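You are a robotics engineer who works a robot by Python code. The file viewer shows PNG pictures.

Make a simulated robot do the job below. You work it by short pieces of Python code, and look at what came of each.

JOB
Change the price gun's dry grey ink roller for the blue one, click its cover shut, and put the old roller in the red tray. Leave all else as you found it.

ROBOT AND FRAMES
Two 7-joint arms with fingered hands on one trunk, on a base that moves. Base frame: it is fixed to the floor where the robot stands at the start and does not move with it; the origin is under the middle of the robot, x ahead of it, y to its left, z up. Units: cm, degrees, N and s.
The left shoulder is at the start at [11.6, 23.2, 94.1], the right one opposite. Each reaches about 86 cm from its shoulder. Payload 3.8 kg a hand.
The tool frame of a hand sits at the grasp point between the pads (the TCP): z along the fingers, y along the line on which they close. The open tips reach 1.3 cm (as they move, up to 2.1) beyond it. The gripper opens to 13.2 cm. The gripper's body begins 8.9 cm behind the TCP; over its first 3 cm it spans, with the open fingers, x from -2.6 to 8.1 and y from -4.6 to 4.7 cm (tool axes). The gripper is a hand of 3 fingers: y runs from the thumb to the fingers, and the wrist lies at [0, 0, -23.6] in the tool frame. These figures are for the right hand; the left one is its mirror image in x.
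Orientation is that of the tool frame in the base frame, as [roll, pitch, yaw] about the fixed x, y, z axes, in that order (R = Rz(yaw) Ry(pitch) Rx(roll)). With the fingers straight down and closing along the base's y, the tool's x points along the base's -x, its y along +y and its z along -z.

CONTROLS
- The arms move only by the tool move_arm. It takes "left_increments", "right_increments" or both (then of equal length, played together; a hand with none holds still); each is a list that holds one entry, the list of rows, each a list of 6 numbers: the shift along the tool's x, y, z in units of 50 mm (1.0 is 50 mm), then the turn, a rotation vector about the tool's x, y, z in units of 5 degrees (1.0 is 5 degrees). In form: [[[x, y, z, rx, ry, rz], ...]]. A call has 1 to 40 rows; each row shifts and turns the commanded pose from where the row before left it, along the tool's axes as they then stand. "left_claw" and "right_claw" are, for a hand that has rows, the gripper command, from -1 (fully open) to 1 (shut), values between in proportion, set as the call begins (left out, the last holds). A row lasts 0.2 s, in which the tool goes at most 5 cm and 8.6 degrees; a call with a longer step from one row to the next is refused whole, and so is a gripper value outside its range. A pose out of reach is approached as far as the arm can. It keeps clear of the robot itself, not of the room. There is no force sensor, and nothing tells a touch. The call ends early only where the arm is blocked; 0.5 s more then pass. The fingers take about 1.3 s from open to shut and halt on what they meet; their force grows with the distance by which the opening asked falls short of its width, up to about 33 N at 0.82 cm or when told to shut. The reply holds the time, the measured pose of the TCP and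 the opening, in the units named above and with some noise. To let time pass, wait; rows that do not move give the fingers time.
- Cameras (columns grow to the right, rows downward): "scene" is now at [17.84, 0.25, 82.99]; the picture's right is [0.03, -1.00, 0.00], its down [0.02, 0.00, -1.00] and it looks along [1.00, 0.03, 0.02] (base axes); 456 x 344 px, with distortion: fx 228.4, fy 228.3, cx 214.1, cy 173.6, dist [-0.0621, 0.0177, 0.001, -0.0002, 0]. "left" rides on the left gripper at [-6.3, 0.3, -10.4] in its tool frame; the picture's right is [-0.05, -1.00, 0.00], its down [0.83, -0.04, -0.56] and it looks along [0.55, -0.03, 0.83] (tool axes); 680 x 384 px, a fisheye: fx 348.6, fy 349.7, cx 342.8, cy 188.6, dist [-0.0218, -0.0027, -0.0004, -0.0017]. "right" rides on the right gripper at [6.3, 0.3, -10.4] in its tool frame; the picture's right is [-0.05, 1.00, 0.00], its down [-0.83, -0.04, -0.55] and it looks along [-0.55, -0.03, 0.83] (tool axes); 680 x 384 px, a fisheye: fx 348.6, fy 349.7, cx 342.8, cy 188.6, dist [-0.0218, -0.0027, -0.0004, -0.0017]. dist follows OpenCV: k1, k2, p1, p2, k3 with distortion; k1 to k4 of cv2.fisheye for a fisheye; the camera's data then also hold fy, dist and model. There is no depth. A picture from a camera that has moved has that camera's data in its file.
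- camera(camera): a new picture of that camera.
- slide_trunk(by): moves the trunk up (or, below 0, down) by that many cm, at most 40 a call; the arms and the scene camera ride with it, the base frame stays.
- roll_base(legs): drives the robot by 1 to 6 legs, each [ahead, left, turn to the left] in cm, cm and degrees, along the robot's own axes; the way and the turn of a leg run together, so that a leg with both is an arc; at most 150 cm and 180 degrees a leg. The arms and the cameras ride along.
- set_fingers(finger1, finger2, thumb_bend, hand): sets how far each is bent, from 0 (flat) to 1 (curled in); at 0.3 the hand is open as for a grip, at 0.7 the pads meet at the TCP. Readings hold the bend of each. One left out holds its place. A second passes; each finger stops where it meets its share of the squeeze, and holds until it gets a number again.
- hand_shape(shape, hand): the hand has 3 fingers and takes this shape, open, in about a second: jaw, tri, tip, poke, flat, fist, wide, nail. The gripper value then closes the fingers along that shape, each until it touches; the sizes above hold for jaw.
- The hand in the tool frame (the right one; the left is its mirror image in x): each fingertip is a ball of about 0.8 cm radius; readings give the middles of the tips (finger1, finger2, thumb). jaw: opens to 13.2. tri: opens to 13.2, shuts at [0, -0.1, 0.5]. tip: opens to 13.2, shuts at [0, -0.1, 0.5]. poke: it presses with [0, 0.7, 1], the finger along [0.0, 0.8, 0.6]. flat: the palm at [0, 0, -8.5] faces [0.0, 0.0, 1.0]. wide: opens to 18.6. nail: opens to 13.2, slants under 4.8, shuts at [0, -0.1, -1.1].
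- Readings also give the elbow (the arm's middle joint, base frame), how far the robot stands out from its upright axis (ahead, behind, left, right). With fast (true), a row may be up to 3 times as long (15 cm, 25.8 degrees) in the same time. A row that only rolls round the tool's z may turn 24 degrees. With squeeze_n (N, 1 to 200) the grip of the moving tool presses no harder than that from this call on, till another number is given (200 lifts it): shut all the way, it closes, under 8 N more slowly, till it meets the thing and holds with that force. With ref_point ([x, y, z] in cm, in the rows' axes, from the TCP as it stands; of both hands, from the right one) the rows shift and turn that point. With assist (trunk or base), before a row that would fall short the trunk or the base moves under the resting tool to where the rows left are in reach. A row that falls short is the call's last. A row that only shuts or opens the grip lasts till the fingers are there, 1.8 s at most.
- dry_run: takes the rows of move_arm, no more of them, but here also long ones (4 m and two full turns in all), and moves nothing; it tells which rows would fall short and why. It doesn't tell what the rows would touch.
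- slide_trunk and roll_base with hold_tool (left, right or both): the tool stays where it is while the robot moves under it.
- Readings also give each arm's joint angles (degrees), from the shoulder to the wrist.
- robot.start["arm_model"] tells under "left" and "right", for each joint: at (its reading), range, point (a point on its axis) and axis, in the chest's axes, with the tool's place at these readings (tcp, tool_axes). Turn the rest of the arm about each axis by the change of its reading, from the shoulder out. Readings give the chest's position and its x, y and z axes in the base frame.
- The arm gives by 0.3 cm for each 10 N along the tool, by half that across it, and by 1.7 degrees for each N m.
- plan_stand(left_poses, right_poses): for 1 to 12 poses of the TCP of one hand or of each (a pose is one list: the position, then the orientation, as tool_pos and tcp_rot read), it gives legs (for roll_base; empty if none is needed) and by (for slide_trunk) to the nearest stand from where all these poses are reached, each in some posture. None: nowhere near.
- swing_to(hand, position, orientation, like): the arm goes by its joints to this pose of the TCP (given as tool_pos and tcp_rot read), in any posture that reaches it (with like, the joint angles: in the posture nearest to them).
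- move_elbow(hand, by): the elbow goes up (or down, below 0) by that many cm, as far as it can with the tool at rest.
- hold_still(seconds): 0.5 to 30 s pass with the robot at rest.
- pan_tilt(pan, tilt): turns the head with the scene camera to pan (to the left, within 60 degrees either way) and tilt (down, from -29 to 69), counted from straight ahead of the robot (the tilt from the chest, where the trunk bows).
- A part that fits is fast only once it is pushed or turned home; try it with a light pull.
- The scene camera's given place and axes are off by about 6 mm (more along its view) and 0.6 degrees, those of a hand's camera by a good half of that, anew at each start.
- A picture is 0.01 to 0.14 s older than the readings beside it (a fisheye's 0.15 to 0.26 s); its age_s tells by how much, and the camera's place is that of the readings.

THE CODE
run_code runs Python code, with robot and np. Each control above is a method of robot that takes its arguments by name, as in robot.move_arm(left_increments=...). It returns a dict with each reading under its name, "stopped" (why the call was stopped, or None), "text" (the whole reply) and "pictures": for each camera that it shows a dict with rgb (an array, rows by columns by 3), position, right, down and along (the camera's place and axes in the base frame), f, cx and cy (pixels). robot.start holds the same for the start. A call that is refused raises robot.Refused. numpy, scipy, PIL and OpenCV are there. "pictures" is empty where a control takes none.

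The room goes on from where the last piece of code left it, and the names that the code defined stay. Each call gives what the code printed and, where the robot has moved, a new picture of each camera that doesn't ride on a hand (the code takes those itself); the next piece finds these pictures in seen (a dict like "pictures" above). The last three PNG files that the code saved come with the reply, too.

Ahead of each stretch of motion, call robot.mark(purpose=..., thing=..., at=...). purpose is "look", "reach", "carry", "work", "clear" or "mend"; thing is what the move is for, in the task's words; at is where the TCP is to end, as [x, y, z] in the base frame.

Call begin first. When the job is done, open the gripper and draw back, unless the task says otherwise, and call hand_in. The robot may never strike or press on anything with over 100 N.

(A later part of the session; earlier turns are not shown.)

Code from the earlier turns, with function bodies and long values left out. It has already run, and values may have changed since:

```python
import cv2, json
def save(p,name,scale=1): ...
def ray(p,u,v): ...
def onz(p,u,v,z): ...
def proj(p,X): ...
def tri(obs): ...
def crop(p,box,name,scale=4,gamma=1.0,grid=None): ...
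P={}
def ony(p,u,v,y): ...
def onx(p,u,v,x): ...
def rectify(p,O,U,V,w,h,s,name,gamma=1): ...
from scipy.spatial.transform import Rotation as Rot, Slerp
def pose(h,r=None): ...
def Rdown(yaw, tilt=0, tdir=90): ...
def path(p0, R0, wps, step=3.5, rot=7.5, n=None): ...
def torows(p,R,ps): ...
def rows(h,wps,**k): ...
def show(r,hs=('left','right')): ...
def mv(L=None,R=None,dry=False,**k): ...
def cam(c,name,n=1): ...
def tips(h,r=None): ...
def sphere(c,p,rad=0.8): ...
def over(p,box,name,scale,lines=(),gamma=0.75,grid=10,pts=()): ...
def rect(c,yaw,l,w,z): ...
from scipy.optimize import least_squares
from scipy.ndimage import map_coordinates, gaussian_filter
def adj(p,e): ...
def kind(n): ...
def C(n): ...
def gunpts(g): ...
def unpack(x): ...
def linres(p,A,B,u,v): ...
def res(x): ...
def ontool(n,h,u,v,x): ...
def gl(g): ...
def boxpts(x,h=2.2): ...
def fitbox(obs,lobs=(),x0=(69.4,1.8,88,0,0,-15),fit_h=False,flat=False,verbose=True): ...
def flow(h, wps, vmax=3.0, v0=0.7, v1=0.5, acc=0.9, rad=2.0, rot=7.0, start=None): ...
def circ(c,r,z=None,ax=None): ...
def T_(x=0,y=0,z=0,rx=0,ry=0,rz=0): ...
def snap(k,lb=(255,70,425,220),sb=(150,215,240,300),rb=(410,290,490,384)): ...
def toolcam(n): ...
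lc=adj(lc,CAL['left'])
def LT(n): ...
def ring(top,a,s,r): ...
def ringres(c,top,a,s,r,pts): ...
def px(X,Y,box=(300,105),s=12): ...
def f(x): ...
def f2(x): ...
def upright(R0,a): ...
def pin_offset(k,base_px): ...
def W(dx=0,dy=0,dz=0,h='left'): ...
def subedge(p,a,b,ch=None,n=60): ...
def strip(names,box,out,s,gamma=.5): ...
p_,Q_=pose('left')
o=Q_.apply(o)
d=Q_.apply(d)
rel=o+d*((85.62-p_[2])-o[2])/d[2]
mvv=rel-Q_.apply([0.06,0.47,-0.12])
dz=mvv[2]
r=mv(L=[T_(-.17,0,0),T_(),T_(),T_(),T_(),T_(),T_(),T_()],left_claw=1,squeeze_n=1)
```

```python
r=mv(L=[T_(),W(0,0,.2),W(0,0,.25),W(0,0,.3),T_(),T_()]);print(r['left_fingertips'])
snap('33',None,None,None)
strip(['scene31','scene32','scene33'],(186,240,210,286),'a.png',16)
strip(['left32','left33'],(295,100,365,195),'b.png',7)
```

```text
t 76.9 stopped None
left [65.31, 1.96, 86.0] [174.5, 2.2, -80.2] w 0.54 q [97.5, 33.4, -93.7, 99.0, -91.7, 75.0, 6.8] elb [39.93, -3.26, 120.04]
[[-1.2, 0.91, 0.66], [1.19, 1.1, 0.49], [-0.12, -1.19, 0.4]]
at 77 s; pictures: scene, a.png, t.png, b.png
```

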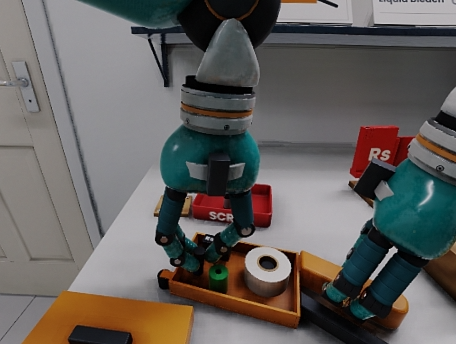

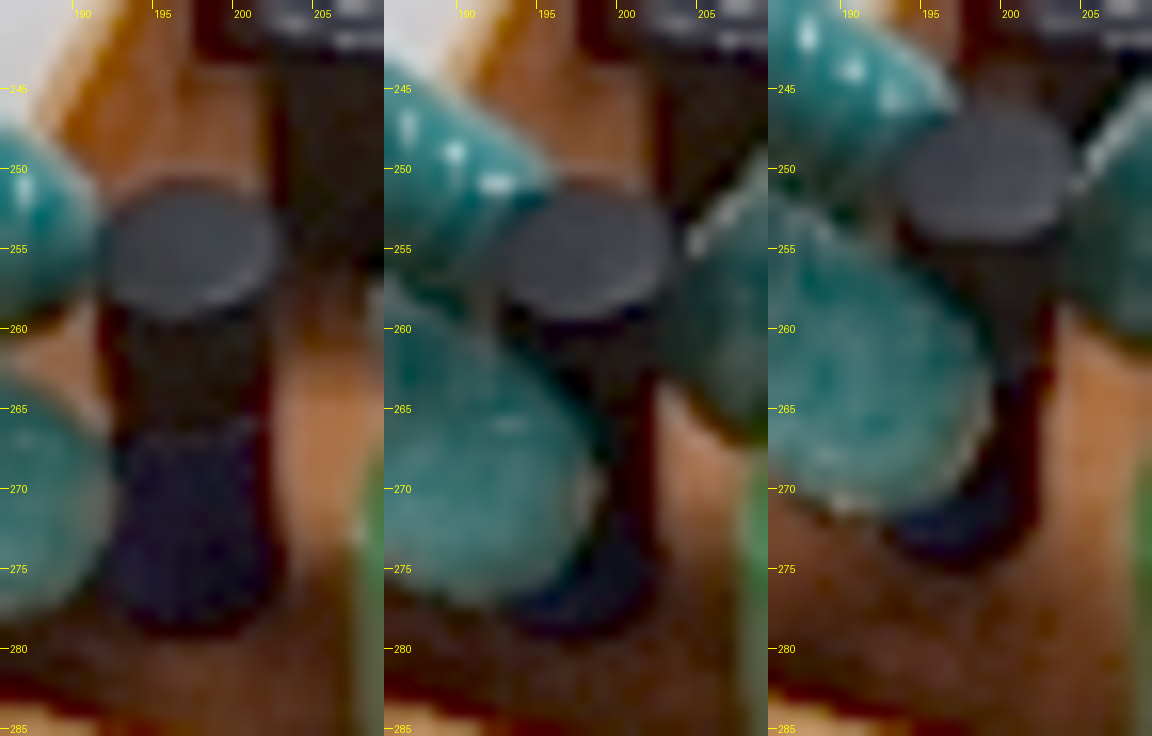

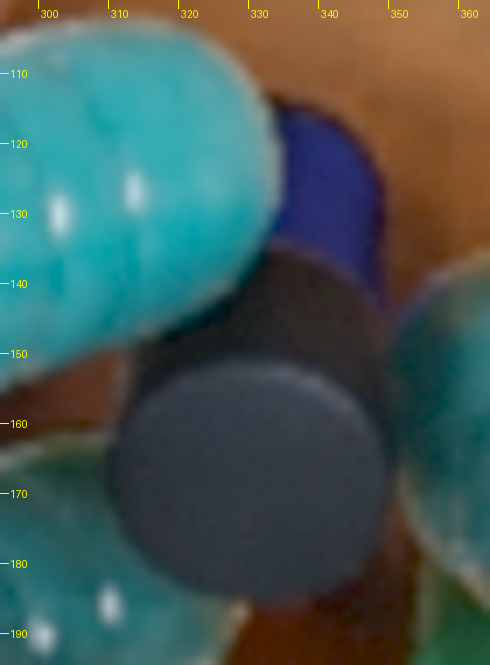

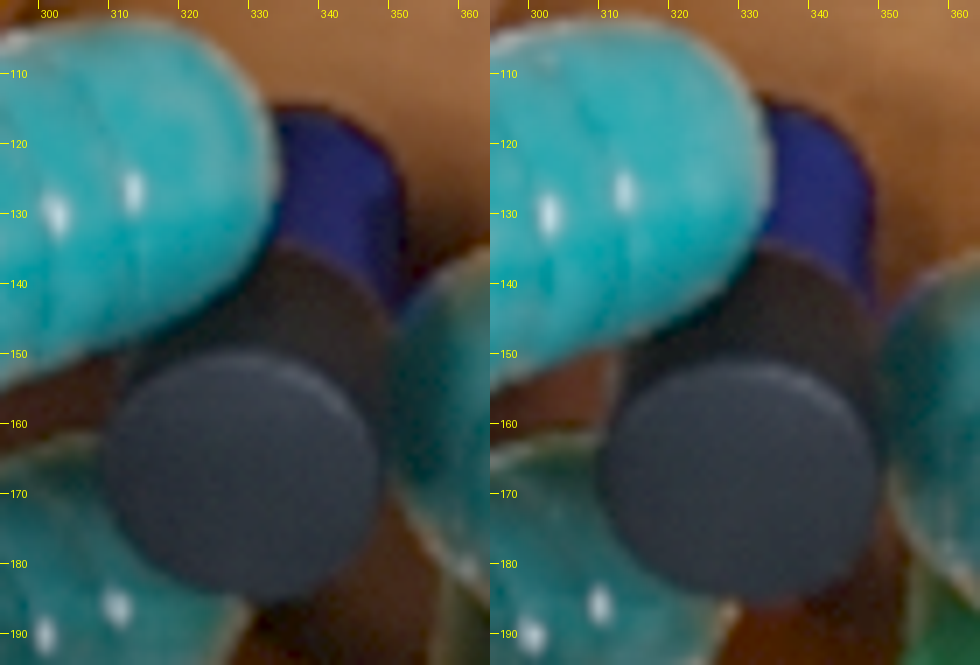

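```python
robot.mark(purpose='work',thing='blue ink roller',at=[65.2,2.0,85.2])
Lr=[W(-.05,0,.4),W(-.05,0,.4),T_(),T_(),W(0,0,-.35),W(0,0,-.45),W(0,0,-.4),W(0,0,-.35),W(-.1,0,-.27),W(-.1,0,-.25),W(-.08,0,-.2),T_(),T_()]
r=mv(L=Lr,left_claw=1,squeeze_n=11);print(r['left_fingertips'])
snap('34',None,None,None)
r=mv(L=[W(.12,0,.35),W(.12,0,.33),T_()]);print(r['left_fingertips'])
snap('35',None,None,None)
strip(['scene31','scene34','scene35'],(186,240,210,286),'a.png',16)
strip(['left34','left35'],(295,100,365,195),'b.png',7)
```

```text
t 79.6 stopped None
left [65.01, 1.83, 85.15] [174.6, 2.2, -80.4] w 0.4 q [96.4, 33.4, -94.2, 98.8, -93.0, 74.1, 6.7] elb [39.68, -3.27, 119.47]
[[-1.17, 0.57, 0.54], [1.15, 0.95, 0.48], [-0.01, -0.88, 0.3]]
t 80.7 stopped None
left [65.13, 1.87, 85.33] [174.5, 2.2, -80.3] w 0.34 q [96.7, 33.4, -94.0, 99.0, -92.6, 74.6, 6.9] elb [39.92, -3.19, 119.68]
[[-1.23, 0.72, 0.5], [1.19, 0.98, 0.52], [0.09, -1.02, 0.37]]
at 81 s; pictures: scene, a.png, t.png, b.png
```

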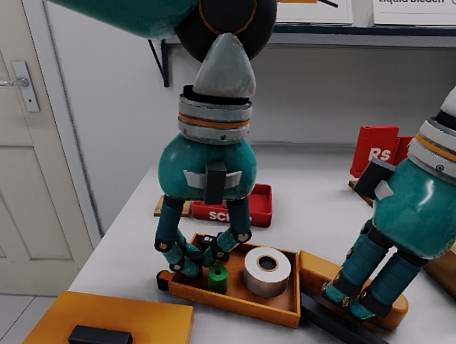

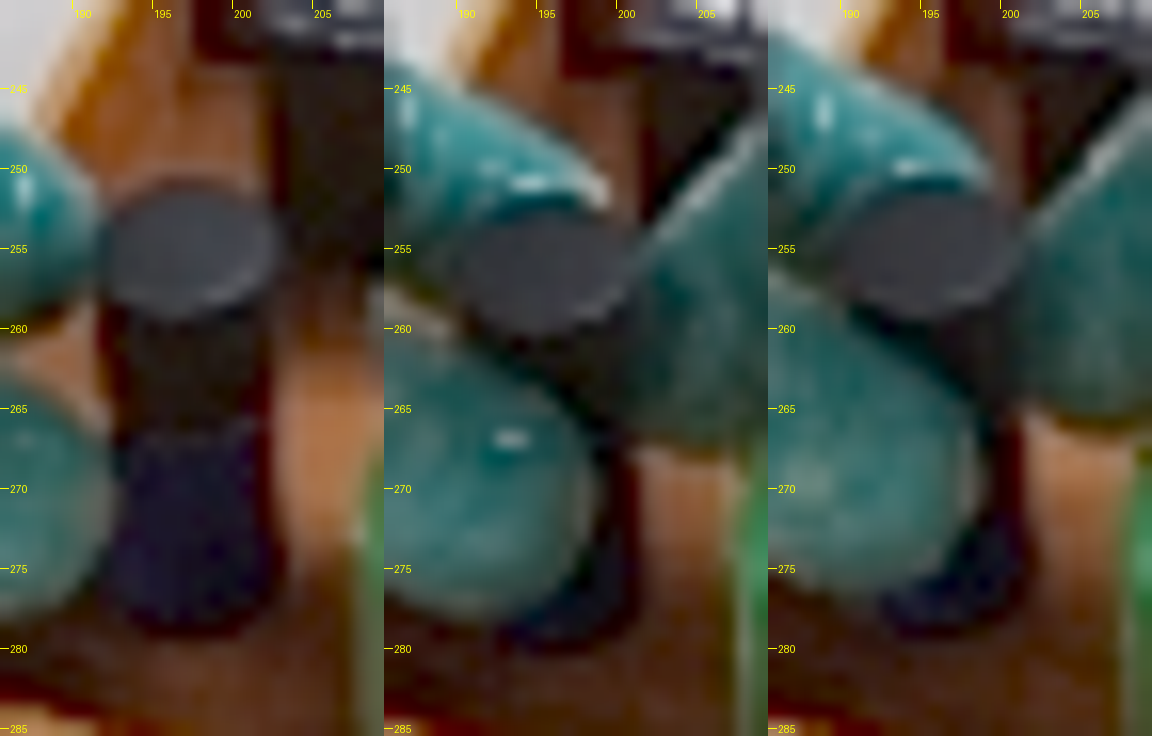

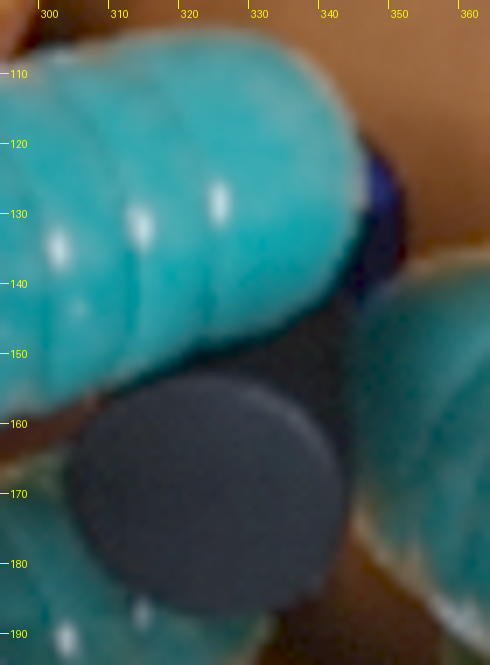

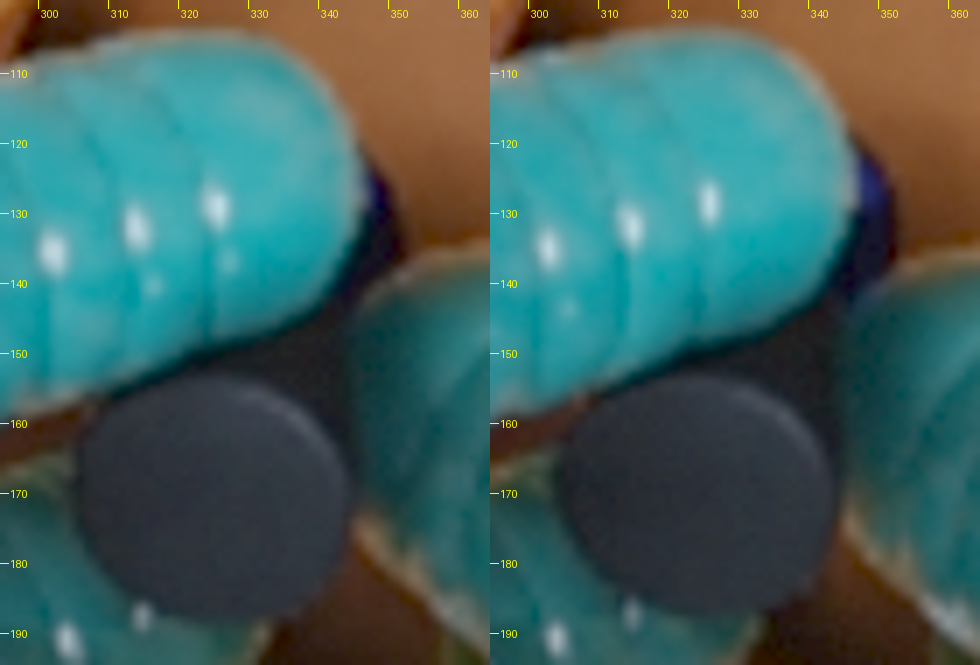

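```python
robot.mark(purpose='clear',thing='blue ink roller',at=[65.1,1.9,88.6])
r=mv(L=[T_()],left_claw=0.76,squeeze_n=200);print(r['left_fingertips'])
r=mv(L=[W(0,0,.4),W(0,0,.7),W(0,0,1.0),W(0,0,1.3)]);print(r['left_fingertips'])
snap('36',None,None,None)
crop(P['scene36'],(10,222,310,344),'a.png',5,.6,10)
crop(P['left36'],(60,120,340,340),'b.png',4,.6,10)
crop(P['right36'],(560,200,680,330),'c.png',8,.6,10)
```

```text
t 81.6 stopped None
left [65.08, 1.88, 85.33] [174.4, 2.2, -80.3] w 1.68 q [96.7, 33.4, -94.0, 99.0, -92.6, 74.7, 6.8] elb [39.71, -3.2, 119.71]
[[-1.29, 1.6, 0.49], [1.22, 1.53, 0.51], [0.1, -1.77, 0.39]]
t 82.8 stopped None
left [65.16, 1.85, 88.7] [174.5, 2.3, -80.4] w 1.71 q [99.4, 35.1, -91.8, 100.7, -89.6, 77.2, 6.7] elb [39.59, -3.38, 121.53]
[[-1.29, 1.6, 0.49], [1.22, 1.53, 0.51], [0.1, -1.77, 0.39]]
at 83 s; pictures: scene, a.png, b.png, c.png
```

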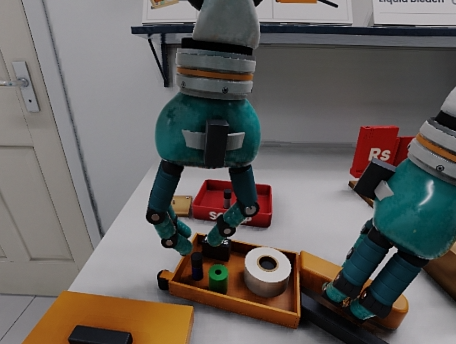

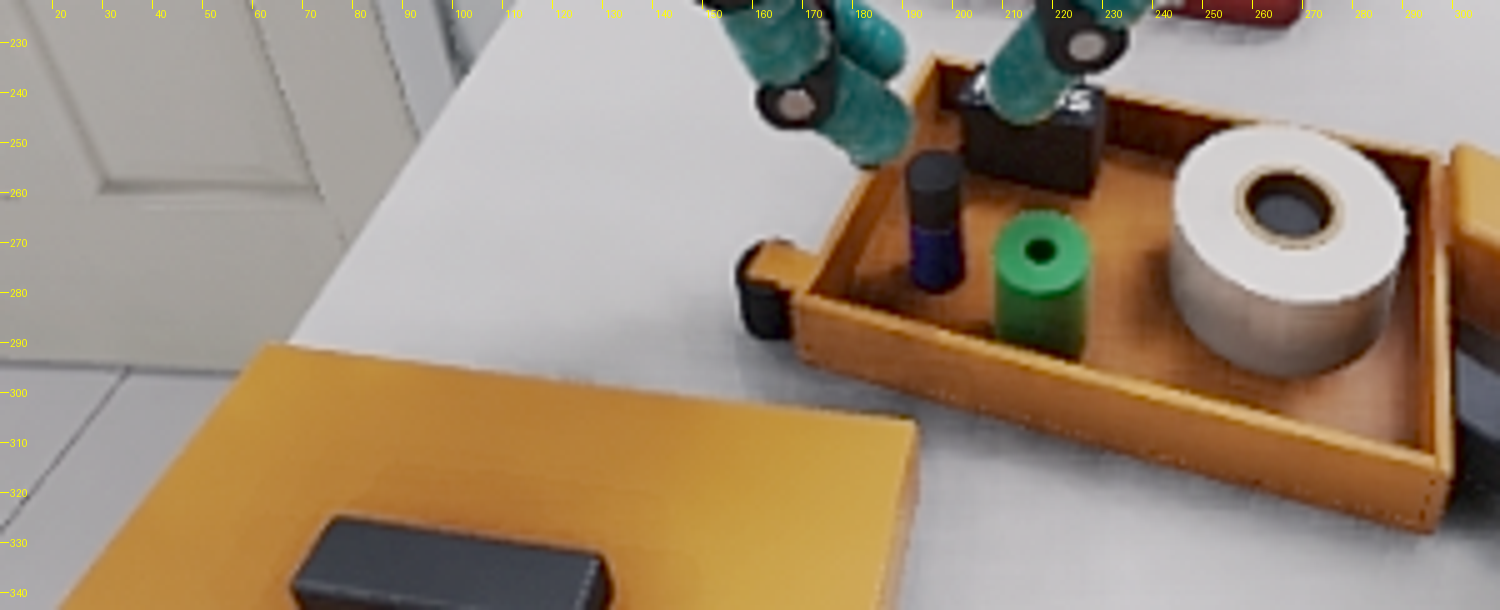

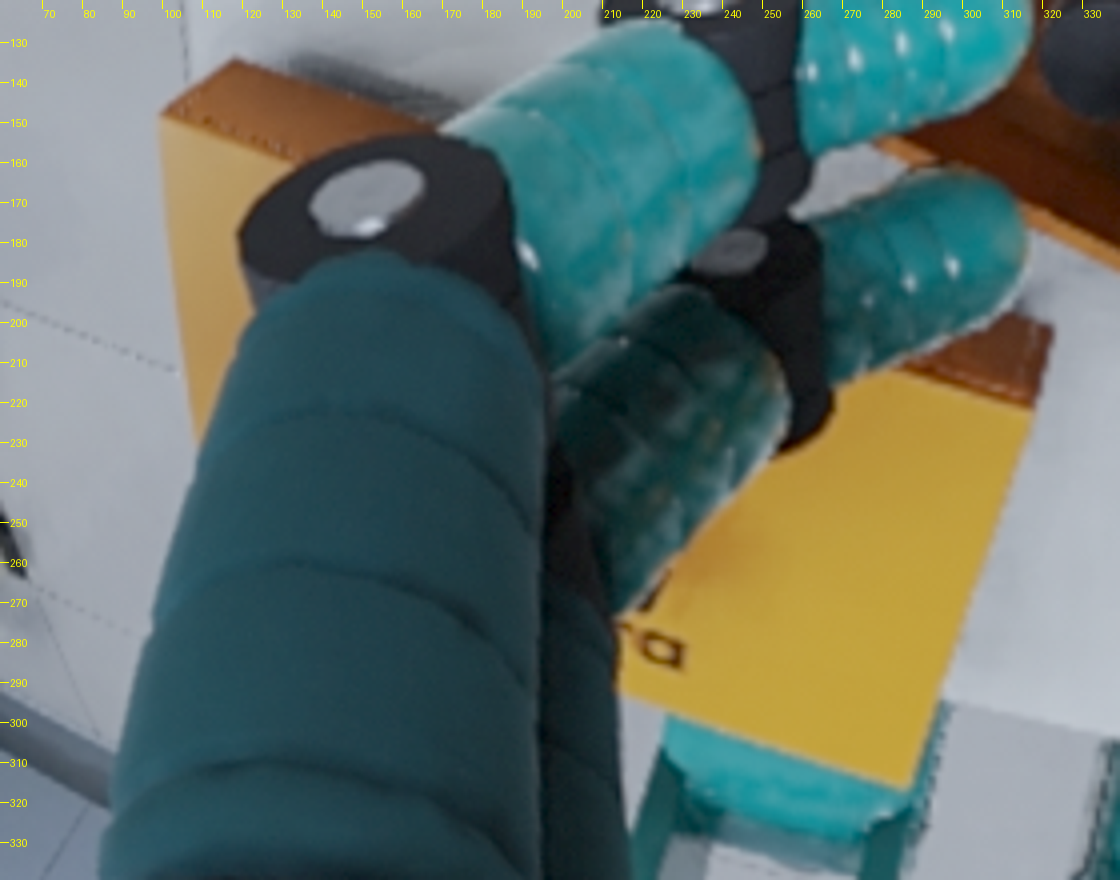

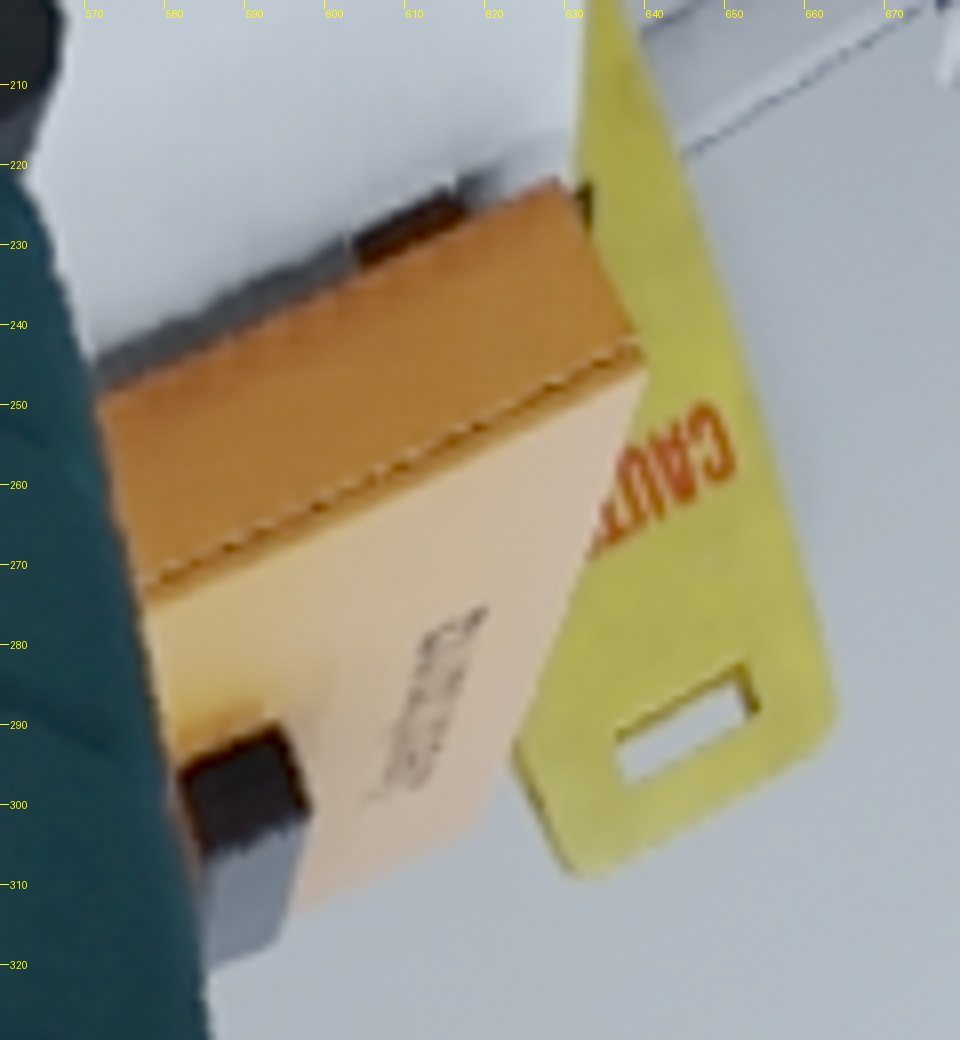

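```python
xc=fitbox([('scene36','BL',62.5,290),('scene36','BR',192.7,305.6),('left36','BL',99.3,147.8),('left36','BR',317.7,221.8),('left36','FR',286.5,316.7),('left36','oBL',118,134),('left36','oBR',323,201),('right36','FR',640.3,246),('right36','oFR',629,221.5),('right36','FL',618.5,303)],[('scene36','FL','BL',21,343),('scene36','FR','BR',183.5,343)],x0=(57.5,-7.4,84.5,0,0,-4),fit_h=True,flat=True)
RC=Rdown(270+xc[5]);hov=np.array([xc[0],xc[1],88.2])
robot.mark(purpose='reach',thing="price gun's cover",at=list(hov))
p_,Q_=pose('left')
Lr=flow('left',[(p_+[-1.5,-1.8,1.6],Slerp([0,1],Rot.concatenate([Q_,RC]))(0.22)),(hov+[0,0,1.6],RC),(hov,RC)],vmax=2.2,v0=1.0,v1=0.6,rad=1.5,rot=8)
print(len(Lr))
r=mv(L=Lr+[T_()],left_claw=-0.56);print(r['left_fingertips'])
snap('37',(100,0,600,384),(0,200,310,344),(520,180,680,340))
```

```text
[57.59 -7.52 84.72 -0.   -0.01 -4.65  2.04] cost 11.0 5.8
12
t 85.6 stopped None
left [57.5, -7.4, 88.26] [179.8, -0.1, -4.8] w 10.26 q [95.8, 53.5, -94.1, 129.6, -97.2, 70.1, 92.9] elb [29.45, -6.56, 122.41]
[[-1.23, 5.91, 0.54], [1.26, 5.88, 0.41], [-0.05, -6.08, 0.35]]
at 86 s; pictures: scene, a.png, b.png, c.png
```

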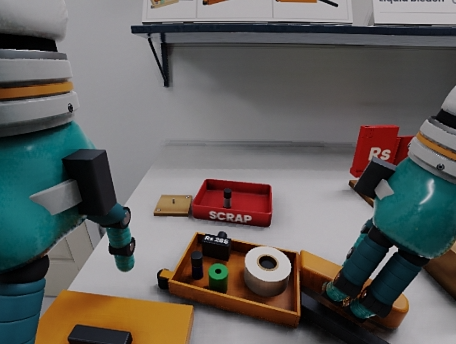

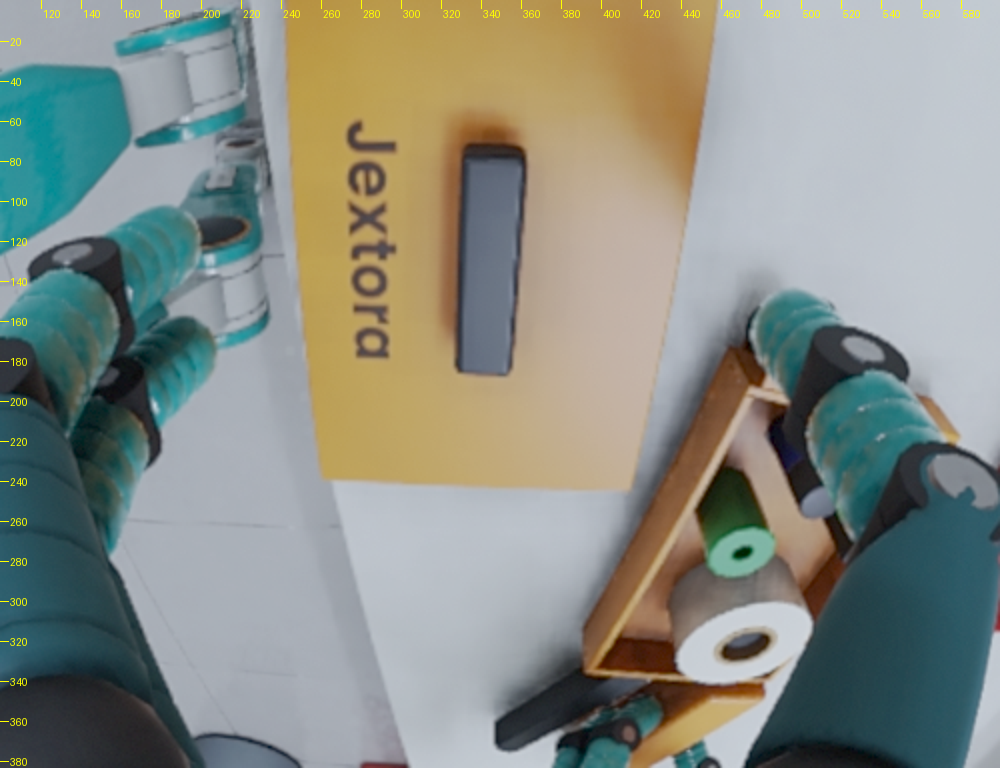

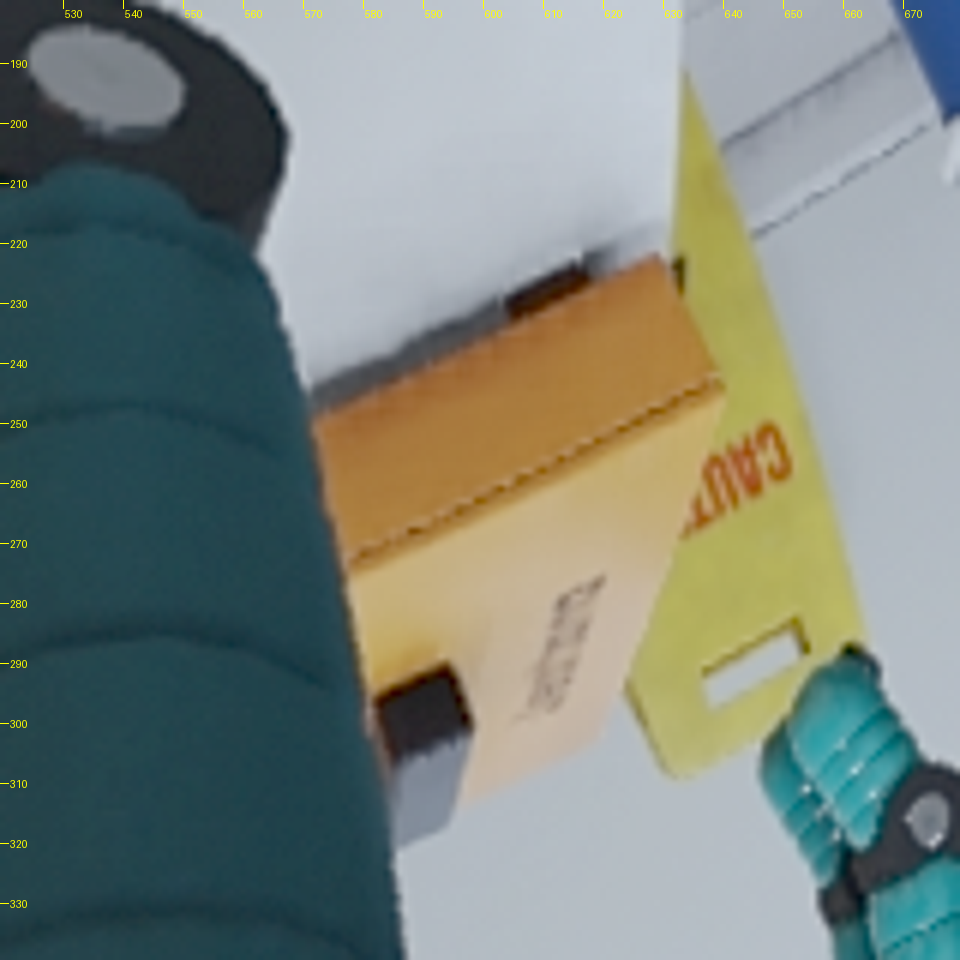

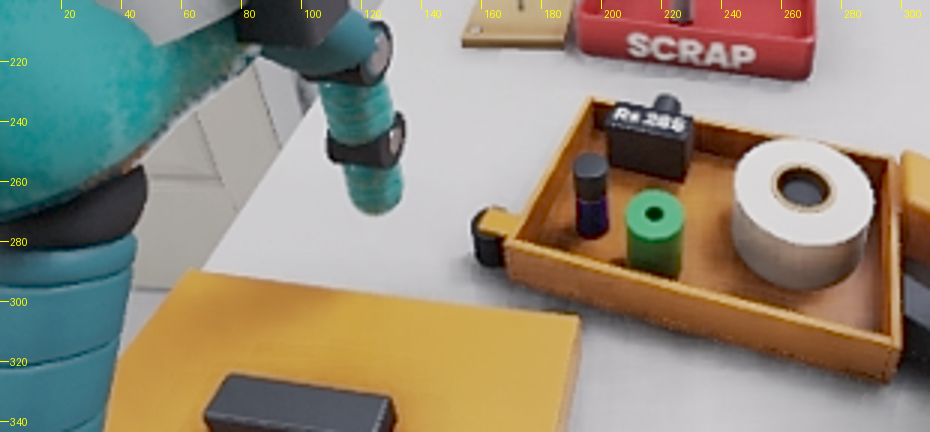

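```python
def edgepts(c,A,B,ts,w=5,ch=(1,0,-1)):
    # sub-pixel edge points near the projected line A-B
    img=np.asarray(c['rgb']).astype(float)@np.array(ch,float);out=[]
    for t in ts:
        X=A+(B-A)*t;uv=proj(c,X)[0];tn=proj(c,X+(B-A)*1e-3)[0]-uv;n=np.array([-tn[1],tn[0]])/np.linalg.norm(tn)
        if not(3<uv[0]<img.shape[1]-3 and 2<uv[1]<img.shape[0]-2): continue
        s=np.linspace(-w,w,8*w+1);v=np.mean([map_coordinates(img,[uv[1]+s*n[1]+k*n[0],uv[0]+s*n[0]-k*n[1]],order=1,mode='nearest') for k in(-1,0,1)],0)
        d=np.abs(np.gradient(gaussian_filter(v,2)));i=np.argmax(d);m=(d>.5*d[i])&(np.abs(s-s[i])<2);out.append(uv+n*np.average(s[m],weights=d[m]))
    return out
def fit_in_tool(n,x0,segs,level=None):
    # x: cover pose in a frame with z up the hand: (X=tool x, Y=-tool y, Z=-tool z)
    c=LT(n);F=np.diag([1.,-1,-1]);x=np.array(x0,float)
    for w in (9,4,3):
        D={k:F@v for k,v in boxpts(x,2.04).items()};E=[(a,b,q) for a,b,ts in segs for q in edgepts(c,D[a],D[b],ts,w)]
        def f(x):
            D={k:F@v for k,v in boxpts(x,2.04).items()}
            return np.r_[[linres(c,D[a],D[b],*q)/.5 for a,b,q in E],(x[3:5]-(level if level is not None else 0))/(.1 if level is not None else 1.5)]
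        s=least_squares(f,x,loss='soft_l1');x=s.x
    print(x,'rms',np.sqrt(np.mean(s.fun[:-2]**2)).round(2),len(E));return x
p_,Q_=pose('left');Rh=Q_*Rot.from_euler('x',180,degrees=True);lev=Rh.inv().as_euler('xyz',degrees=True)[:2]
xt=fit_in_tool('left37',[0,0,-3.6,0,0,0],[('FL','FR',np.linspace(.2,.95,14)),('BL','BR',np.linspace(.2,.95,14)),('FR','BR',np.linspace(.1,.9,12))],lev)
print('world',p_+Rh.apply(xt[:3]))
```

```text
[ 0.02  0.11 -3.54  0.23  0.02  0.01] rms 0.39 40
world [57.54 -7.3  84.72]
at 86 s; pictures: none, as the robot has not moved
```

```python
robot.mark(purpose='reach',thing="price gun's cover",at=[57.54,-7.3,84.17])
r=mv(L=[T_(0,-.08,.7),T_(0,-.07,1.0),T_(z=1.0),T_(z=.8),T_(z=.55)]);print(r['left_fingertips'])
r=mv(L=[T_()]*6,left_claw=1,squeeze_n=25);print(r['left_fingertips'],r['left_bend'])
snap('38',(100,0,600,384),(0,200,310,344),(520,180,680,340))
```

```text
t 87.1 stopped None
left [57.44, -7.54, 84.26] [179.8, 0.0, -4.8] w 10.26 q [92.1, 50.7, -97.5, 126.8, -102.9, 67.5, 93.8] elb [30.25, -5.89, 119.85]
[[-1.23, 5.91, 0.54], [1.26, 5.88, 0.41], [-0.05, -6.08, 0.35]]
t 89.2 stopped None
left [57.45, -7.56, 84.26] [179.8, 0.0, -4.9] w 7.73 q [92.1, 50.7, -97.5, 126.9, -103.0, 67.5, 93.8] elb [30.25, -5.89, 119.85]
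[[-1.24, 4.7, 0.57], [1.15, 4.57, 0.52], [0.06, -4.97, 0.32]] [0.47, 0.47, 0.47]
at 89 s; pictures: scene, a.png, b.png, c.png
```

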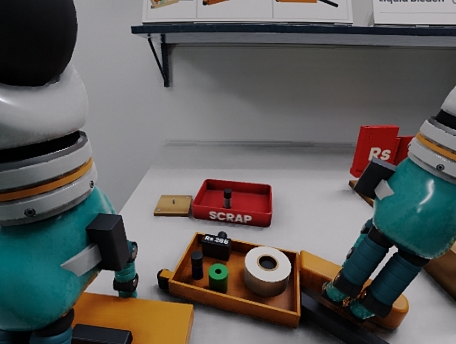

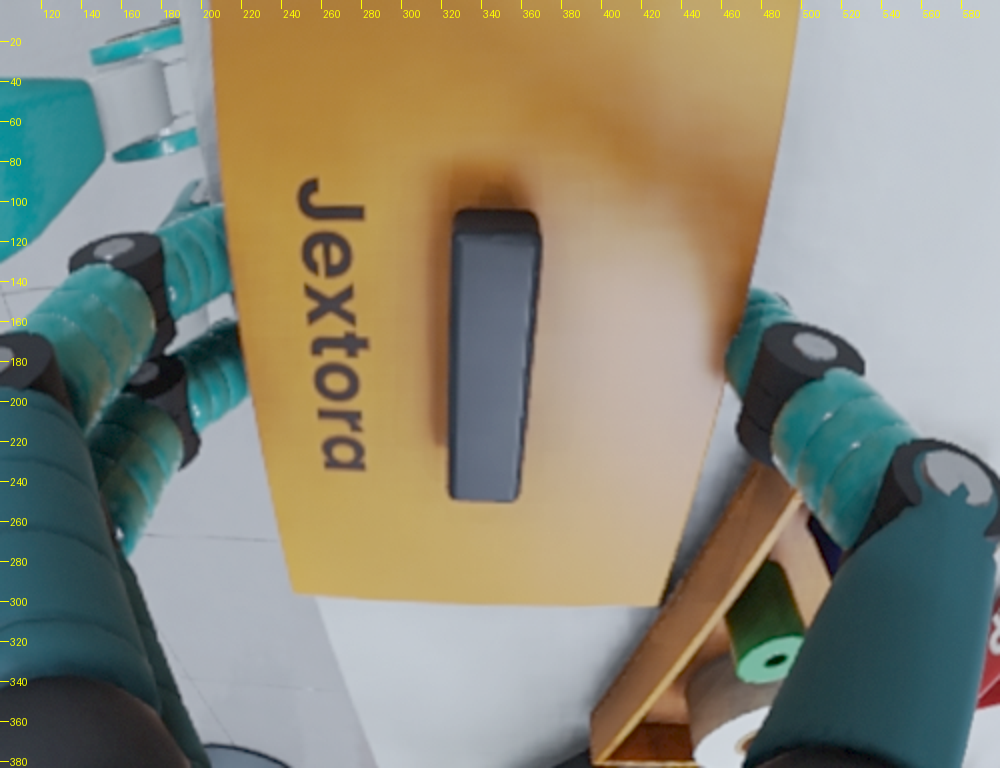

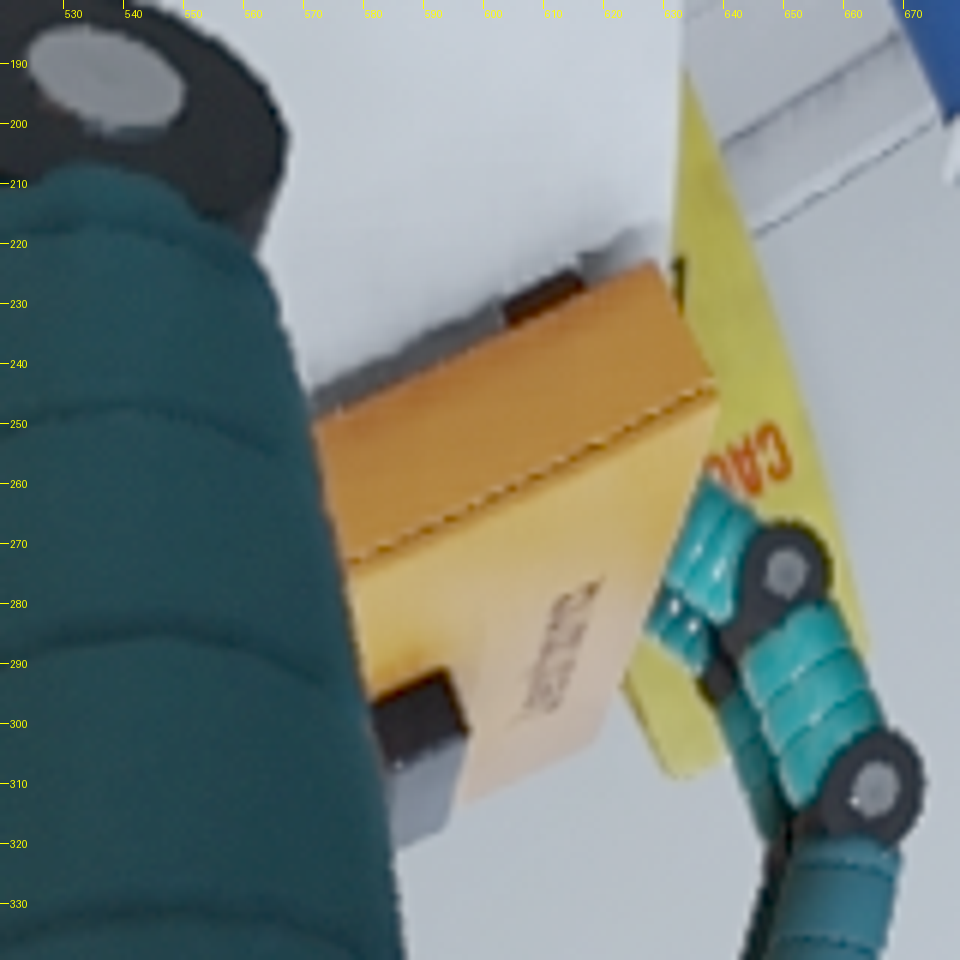

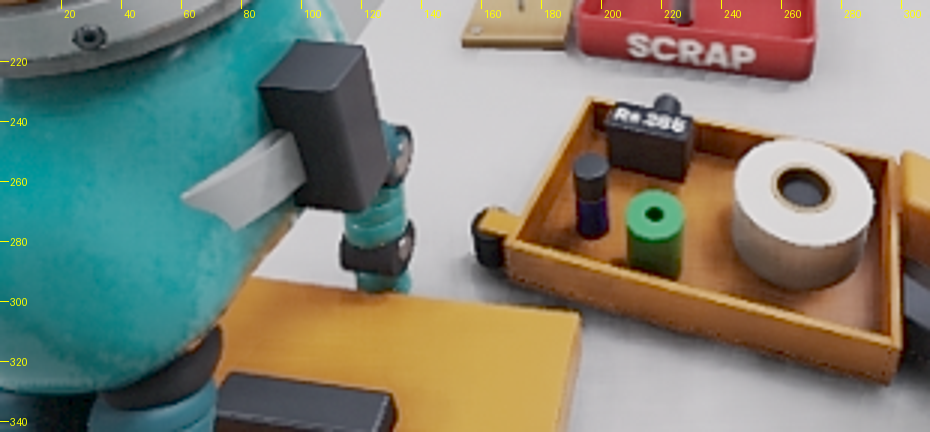

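```python
SEG=[('FL','FR',np.r_[np.linspace(.15,.36,6),np.linspace(.7,.95,6)]),('BL','BR',np.r_[np.linspace(.15,.42,7),np.linspace(.62,.8,5)]),('FR','BR',np.linspace(.1,.9,12))]
xt=fit_in_tool('left38',[0,0,.45,0,0,0],SEG)
def shift(a,b,box):
    A=cv2.cvtColor(P[a]['rgb'],cv2.COLOR_RGB2GRAY).astype(np.float32);B=cv2.cvtColor(P[b]['rgb'],cv2.COLOR_RGB2GRAY).astype(np.float32)
    t=A[box[1]:box[3],box[0]:box[2]];M=np.array([[1,0,box[0]],[0,1,box[1]]],np.float32)
    cc,M=cv2.findTransformECC(t,B,M,cv2.MOTION_TRANSLATION,(3,200,1e-6),None,3);return (M[:,2]-box[:2]).round(2),round(cc,3)
cam('scene','scene38',10)
for n,b in dict(nose=(154,266,180,294),BL=(188,226,234,246),FR=(280,305,300,332),BR=(286,245,306,262),tray=(240,200,275,230),sign=(350,125,400,175)).items(): print(n,shift('scene9','scene38',b))
print(P['scene9']['position'],P['scene38']['position'],P['scene5']['position'])
```

```text
[-0.05  0.11  0.48  0.2  -0.44  0.31] rms 0.32 36
nose (array([0.02, 0.16]), 0.994)
BL (array([-0.09,  0.21]), 0.998)
FR (array([-0.13, -0.31]), 0.991)
BR (array([0.06, 0.03]), 0.998)
tray (array([ 0.  , -0.17]), 0.997)
sign (array([ 0.  , -0.12]), 0.997)
[ 67.52 -18.53 106.48] [ 67.54 -18.5  106.42] [ 67.53 -18.5  106.56]
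at 89 s; pictures: none, as the robot has not moved
```

```python
Fx=Rot.from_euler('x',180,degrees=True)
def hand_for(seat,yaw,xt):
    Rc=Rot.from_euler('z',yaw,degrees=True);Rh=Rc*Rot.from_euler('xyz',xt[3:6],degrees=True).inv()
    return np.array(seat)-Rh.apply(xt[:3]),Rh*Fx
xt2=xt.copy();xt2[3:5]*=.5
sp,RS=hand_for([69.4,1.79,86.17],-15.1,xt2);print(sp,RS.as_euler('xyz',degrees=True))
hv=sp+[0,0,1.3]
robot.mark(purpose='carry',thing="price gun's cover",at=list(hv))
p_,Q_=pose('left')
Lr=flow('left',[([p_[0],p_[1],90.2],Q_),([hv[0],hv[1],90.2],RS),(hv,RS)],vmax=2.2,v0=0.6,v1=0.3,acc=0.6,rad=1.6)
print(len(Lr))
r=mv(L=Lr+[T_()]*4);print(r['left_fingertips'])
snap('39',(100,0,600,384),(145,190,325,344),(310,220,510,384))
```

```text
[69.41  1.67 85.69] [179.9    0.22 -15.41]
15
t 93.1 stopped None
left [69.55, 1.97, 86.93] [-179.9, 0.3, -14.9] w 7.73 q [97.6, 30.5, -91.2, 95.7, -89.6, 72.1, 71.2] elb [41.6, -3.33, 119.72]
[[-1.24, 4.7, 0.57], [1.15, 4.57, 0.52], [0.06, -4.97, 0.32]]
at 93 s; pictures: scene, a.png, b.png, c.png
```

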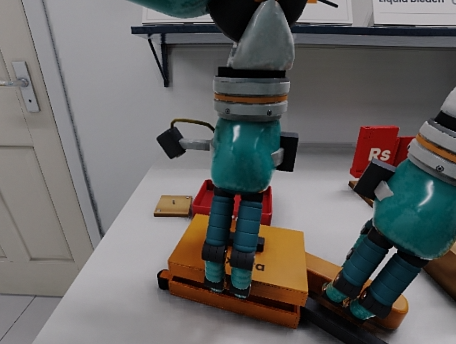

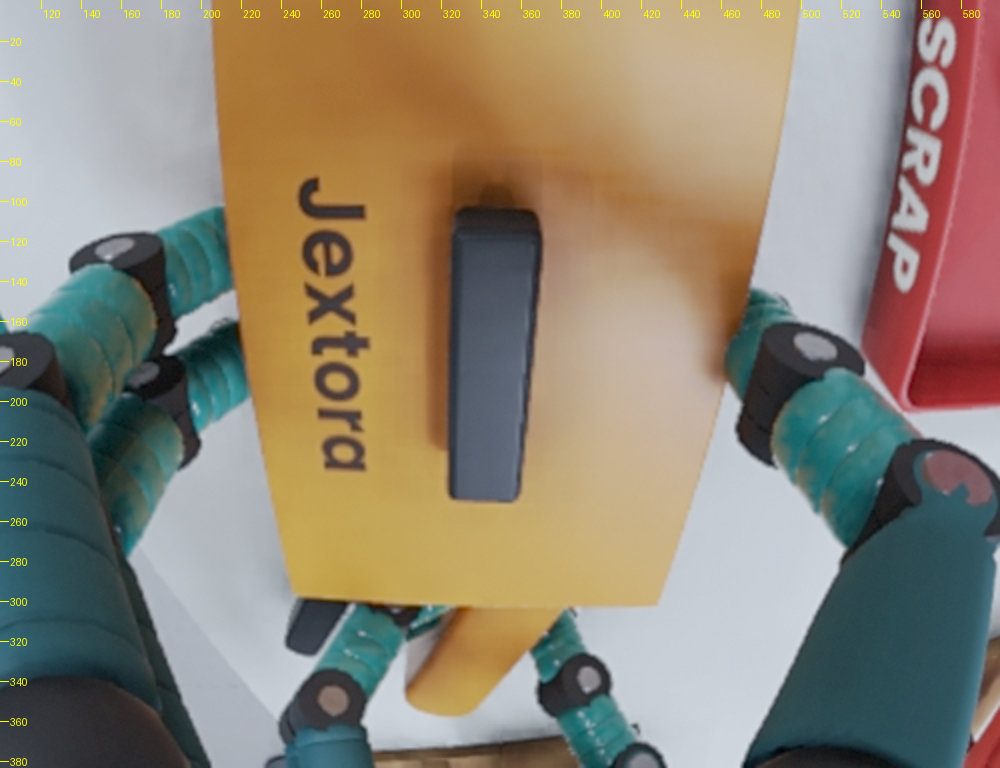

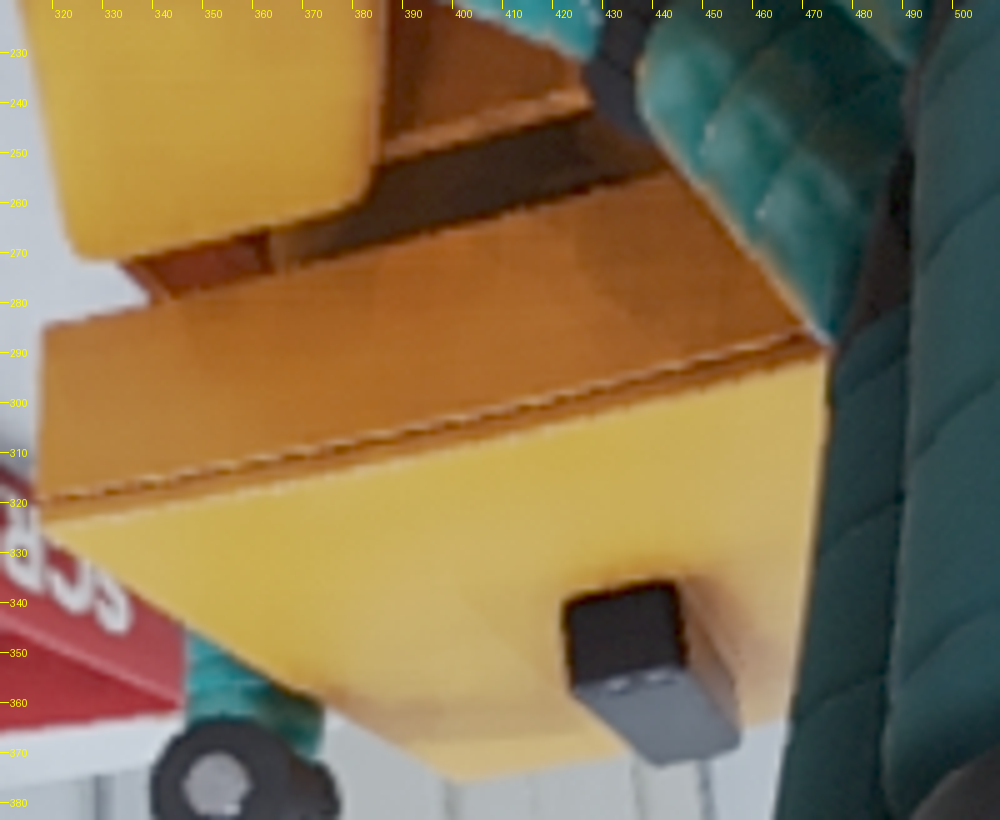

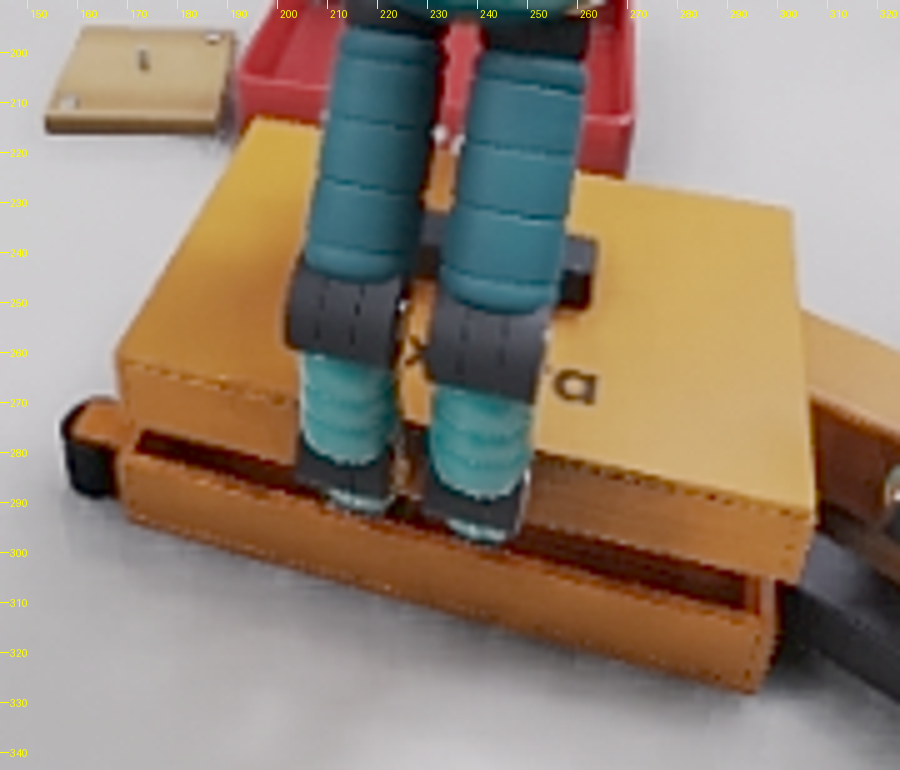

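```python
SEAT=np.array([69.4,1.81,86.17,0,0,-15.14])
L_=np.linspace
SS=[('FL','BL',L_(.1,.9,8),(1,0,-1)),('BL','BR',np.r_[L_(.03,.1,2),L_(.75,.95,5)],(1,0,-1)),('FR','BR',L_(.1,.95,9),(0,1,0)),('FL','FR',np.r_[L_(.03,.25,6),L_(.68,.97,6)],(0,1,0))]
RSg=[('FR','BR',L_(.33,.95,10),(0,1,0)),('BL','BR',np.r_[L_(.03,.15,3),L_(.75,.95,4)],(0,1,-1)),('FL','BL',L_(.55,.95,6),(1,0,-1))]
def collect(c,x,segs,w):
    D=boxpts(x,2.04);return [(a,b,q) for a,b,ts,ch in segs for q in edgepts(c,D[a],D[b],ts,w,ch)]
def calib(n,segs):
    c0=C(n);e=np.zeros(6);D=boxpts(SEAT,2.04)
    for w in (5,3,2):
        E=collect(adj(c0,e),SEAT,segs,w)
        s=least_squares(lambda e:np.r_[[linres(adj(c0,e),D[a],D[b],*q)/.4 for a,b,q in E],e/[.1,.1,.1,.2,.2,.2]],e,loss='soft_l1');e=s.x
    print(n,e,np.sqrt(np.mean(s.fun[:-6]**2)).round(2));return adj(c0,e)
cs0=calib('scene7',SS);cr0=calib('right7',RSg)
def cover_pose(k,x0,show_=True):
    shs=[shift('scene7','scene'+k,b)[0] for b in ((154,280,166,294),(310,256,330,275))];shr=shift('right7','right'+k,(316,235,384,262))[0]
    print('shifts',shs,shr)
    cs=dict(cs0);cs['rgb']=P['scene'+k]['rgb'];cs['cx']+=np.mean(shs,0)[0];cs['cy']+=np.mean(shs,0)[1]
    cr=dict(cr0);cr['rgb']=P['right'+k]['rgb'];cr['cx']+=shr[0];cr['cy']+=shr[1]
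    x=np.array(x0,float)
    for w in (6,3,2):
        E=[(c,*e) for c,sg in ((cs,SS),(cr,RSg)) for e in collect(c,x,sg,w)]
        def f(x): D=boxpts(x,2.04);return np.r_[[linres(c,D[a],D[b],*q)/.4 for c,a,b,q in E],x[3:5]/1.]
        s=least_squares(f,x,loss='soft_l1');x=s.x
    print('offset',x-SEAT,'rms',np.sqrt(np.mean(s.fun[:-2]**2)).round(2))
    if show_:
        D=boxpts(x,2.04);M=[[D[k_] for k_ in('FL','BL','BR','FR','FL')],[D[k_] for k_ in('oFL','oFR','oBR')]]
        over(cs,(145,200,325,344),'a.png',6,M);over(cr,(305,235,490,384),'b.png',6,M)
    return x
x39=cover_pose('39',SEAT+[.2,.3,1.3,0,0,.5])
```

```text
scene7 [-0.01 -0.09  0.08  0.02  0.02  0.23] 0.43
right7 [-0.02 -0.    0.01 -0.01 -0.13 -0.06] 1.2
shifts [array([ 0.52, -1.33]), array([ 0.33, -0.94])] [ 0.33 -0.03]
offset [0.18 0.15 1.12 0.51 0.15 1.16] rms 0.59
at 93 s; pictures: a.png, b.png
```

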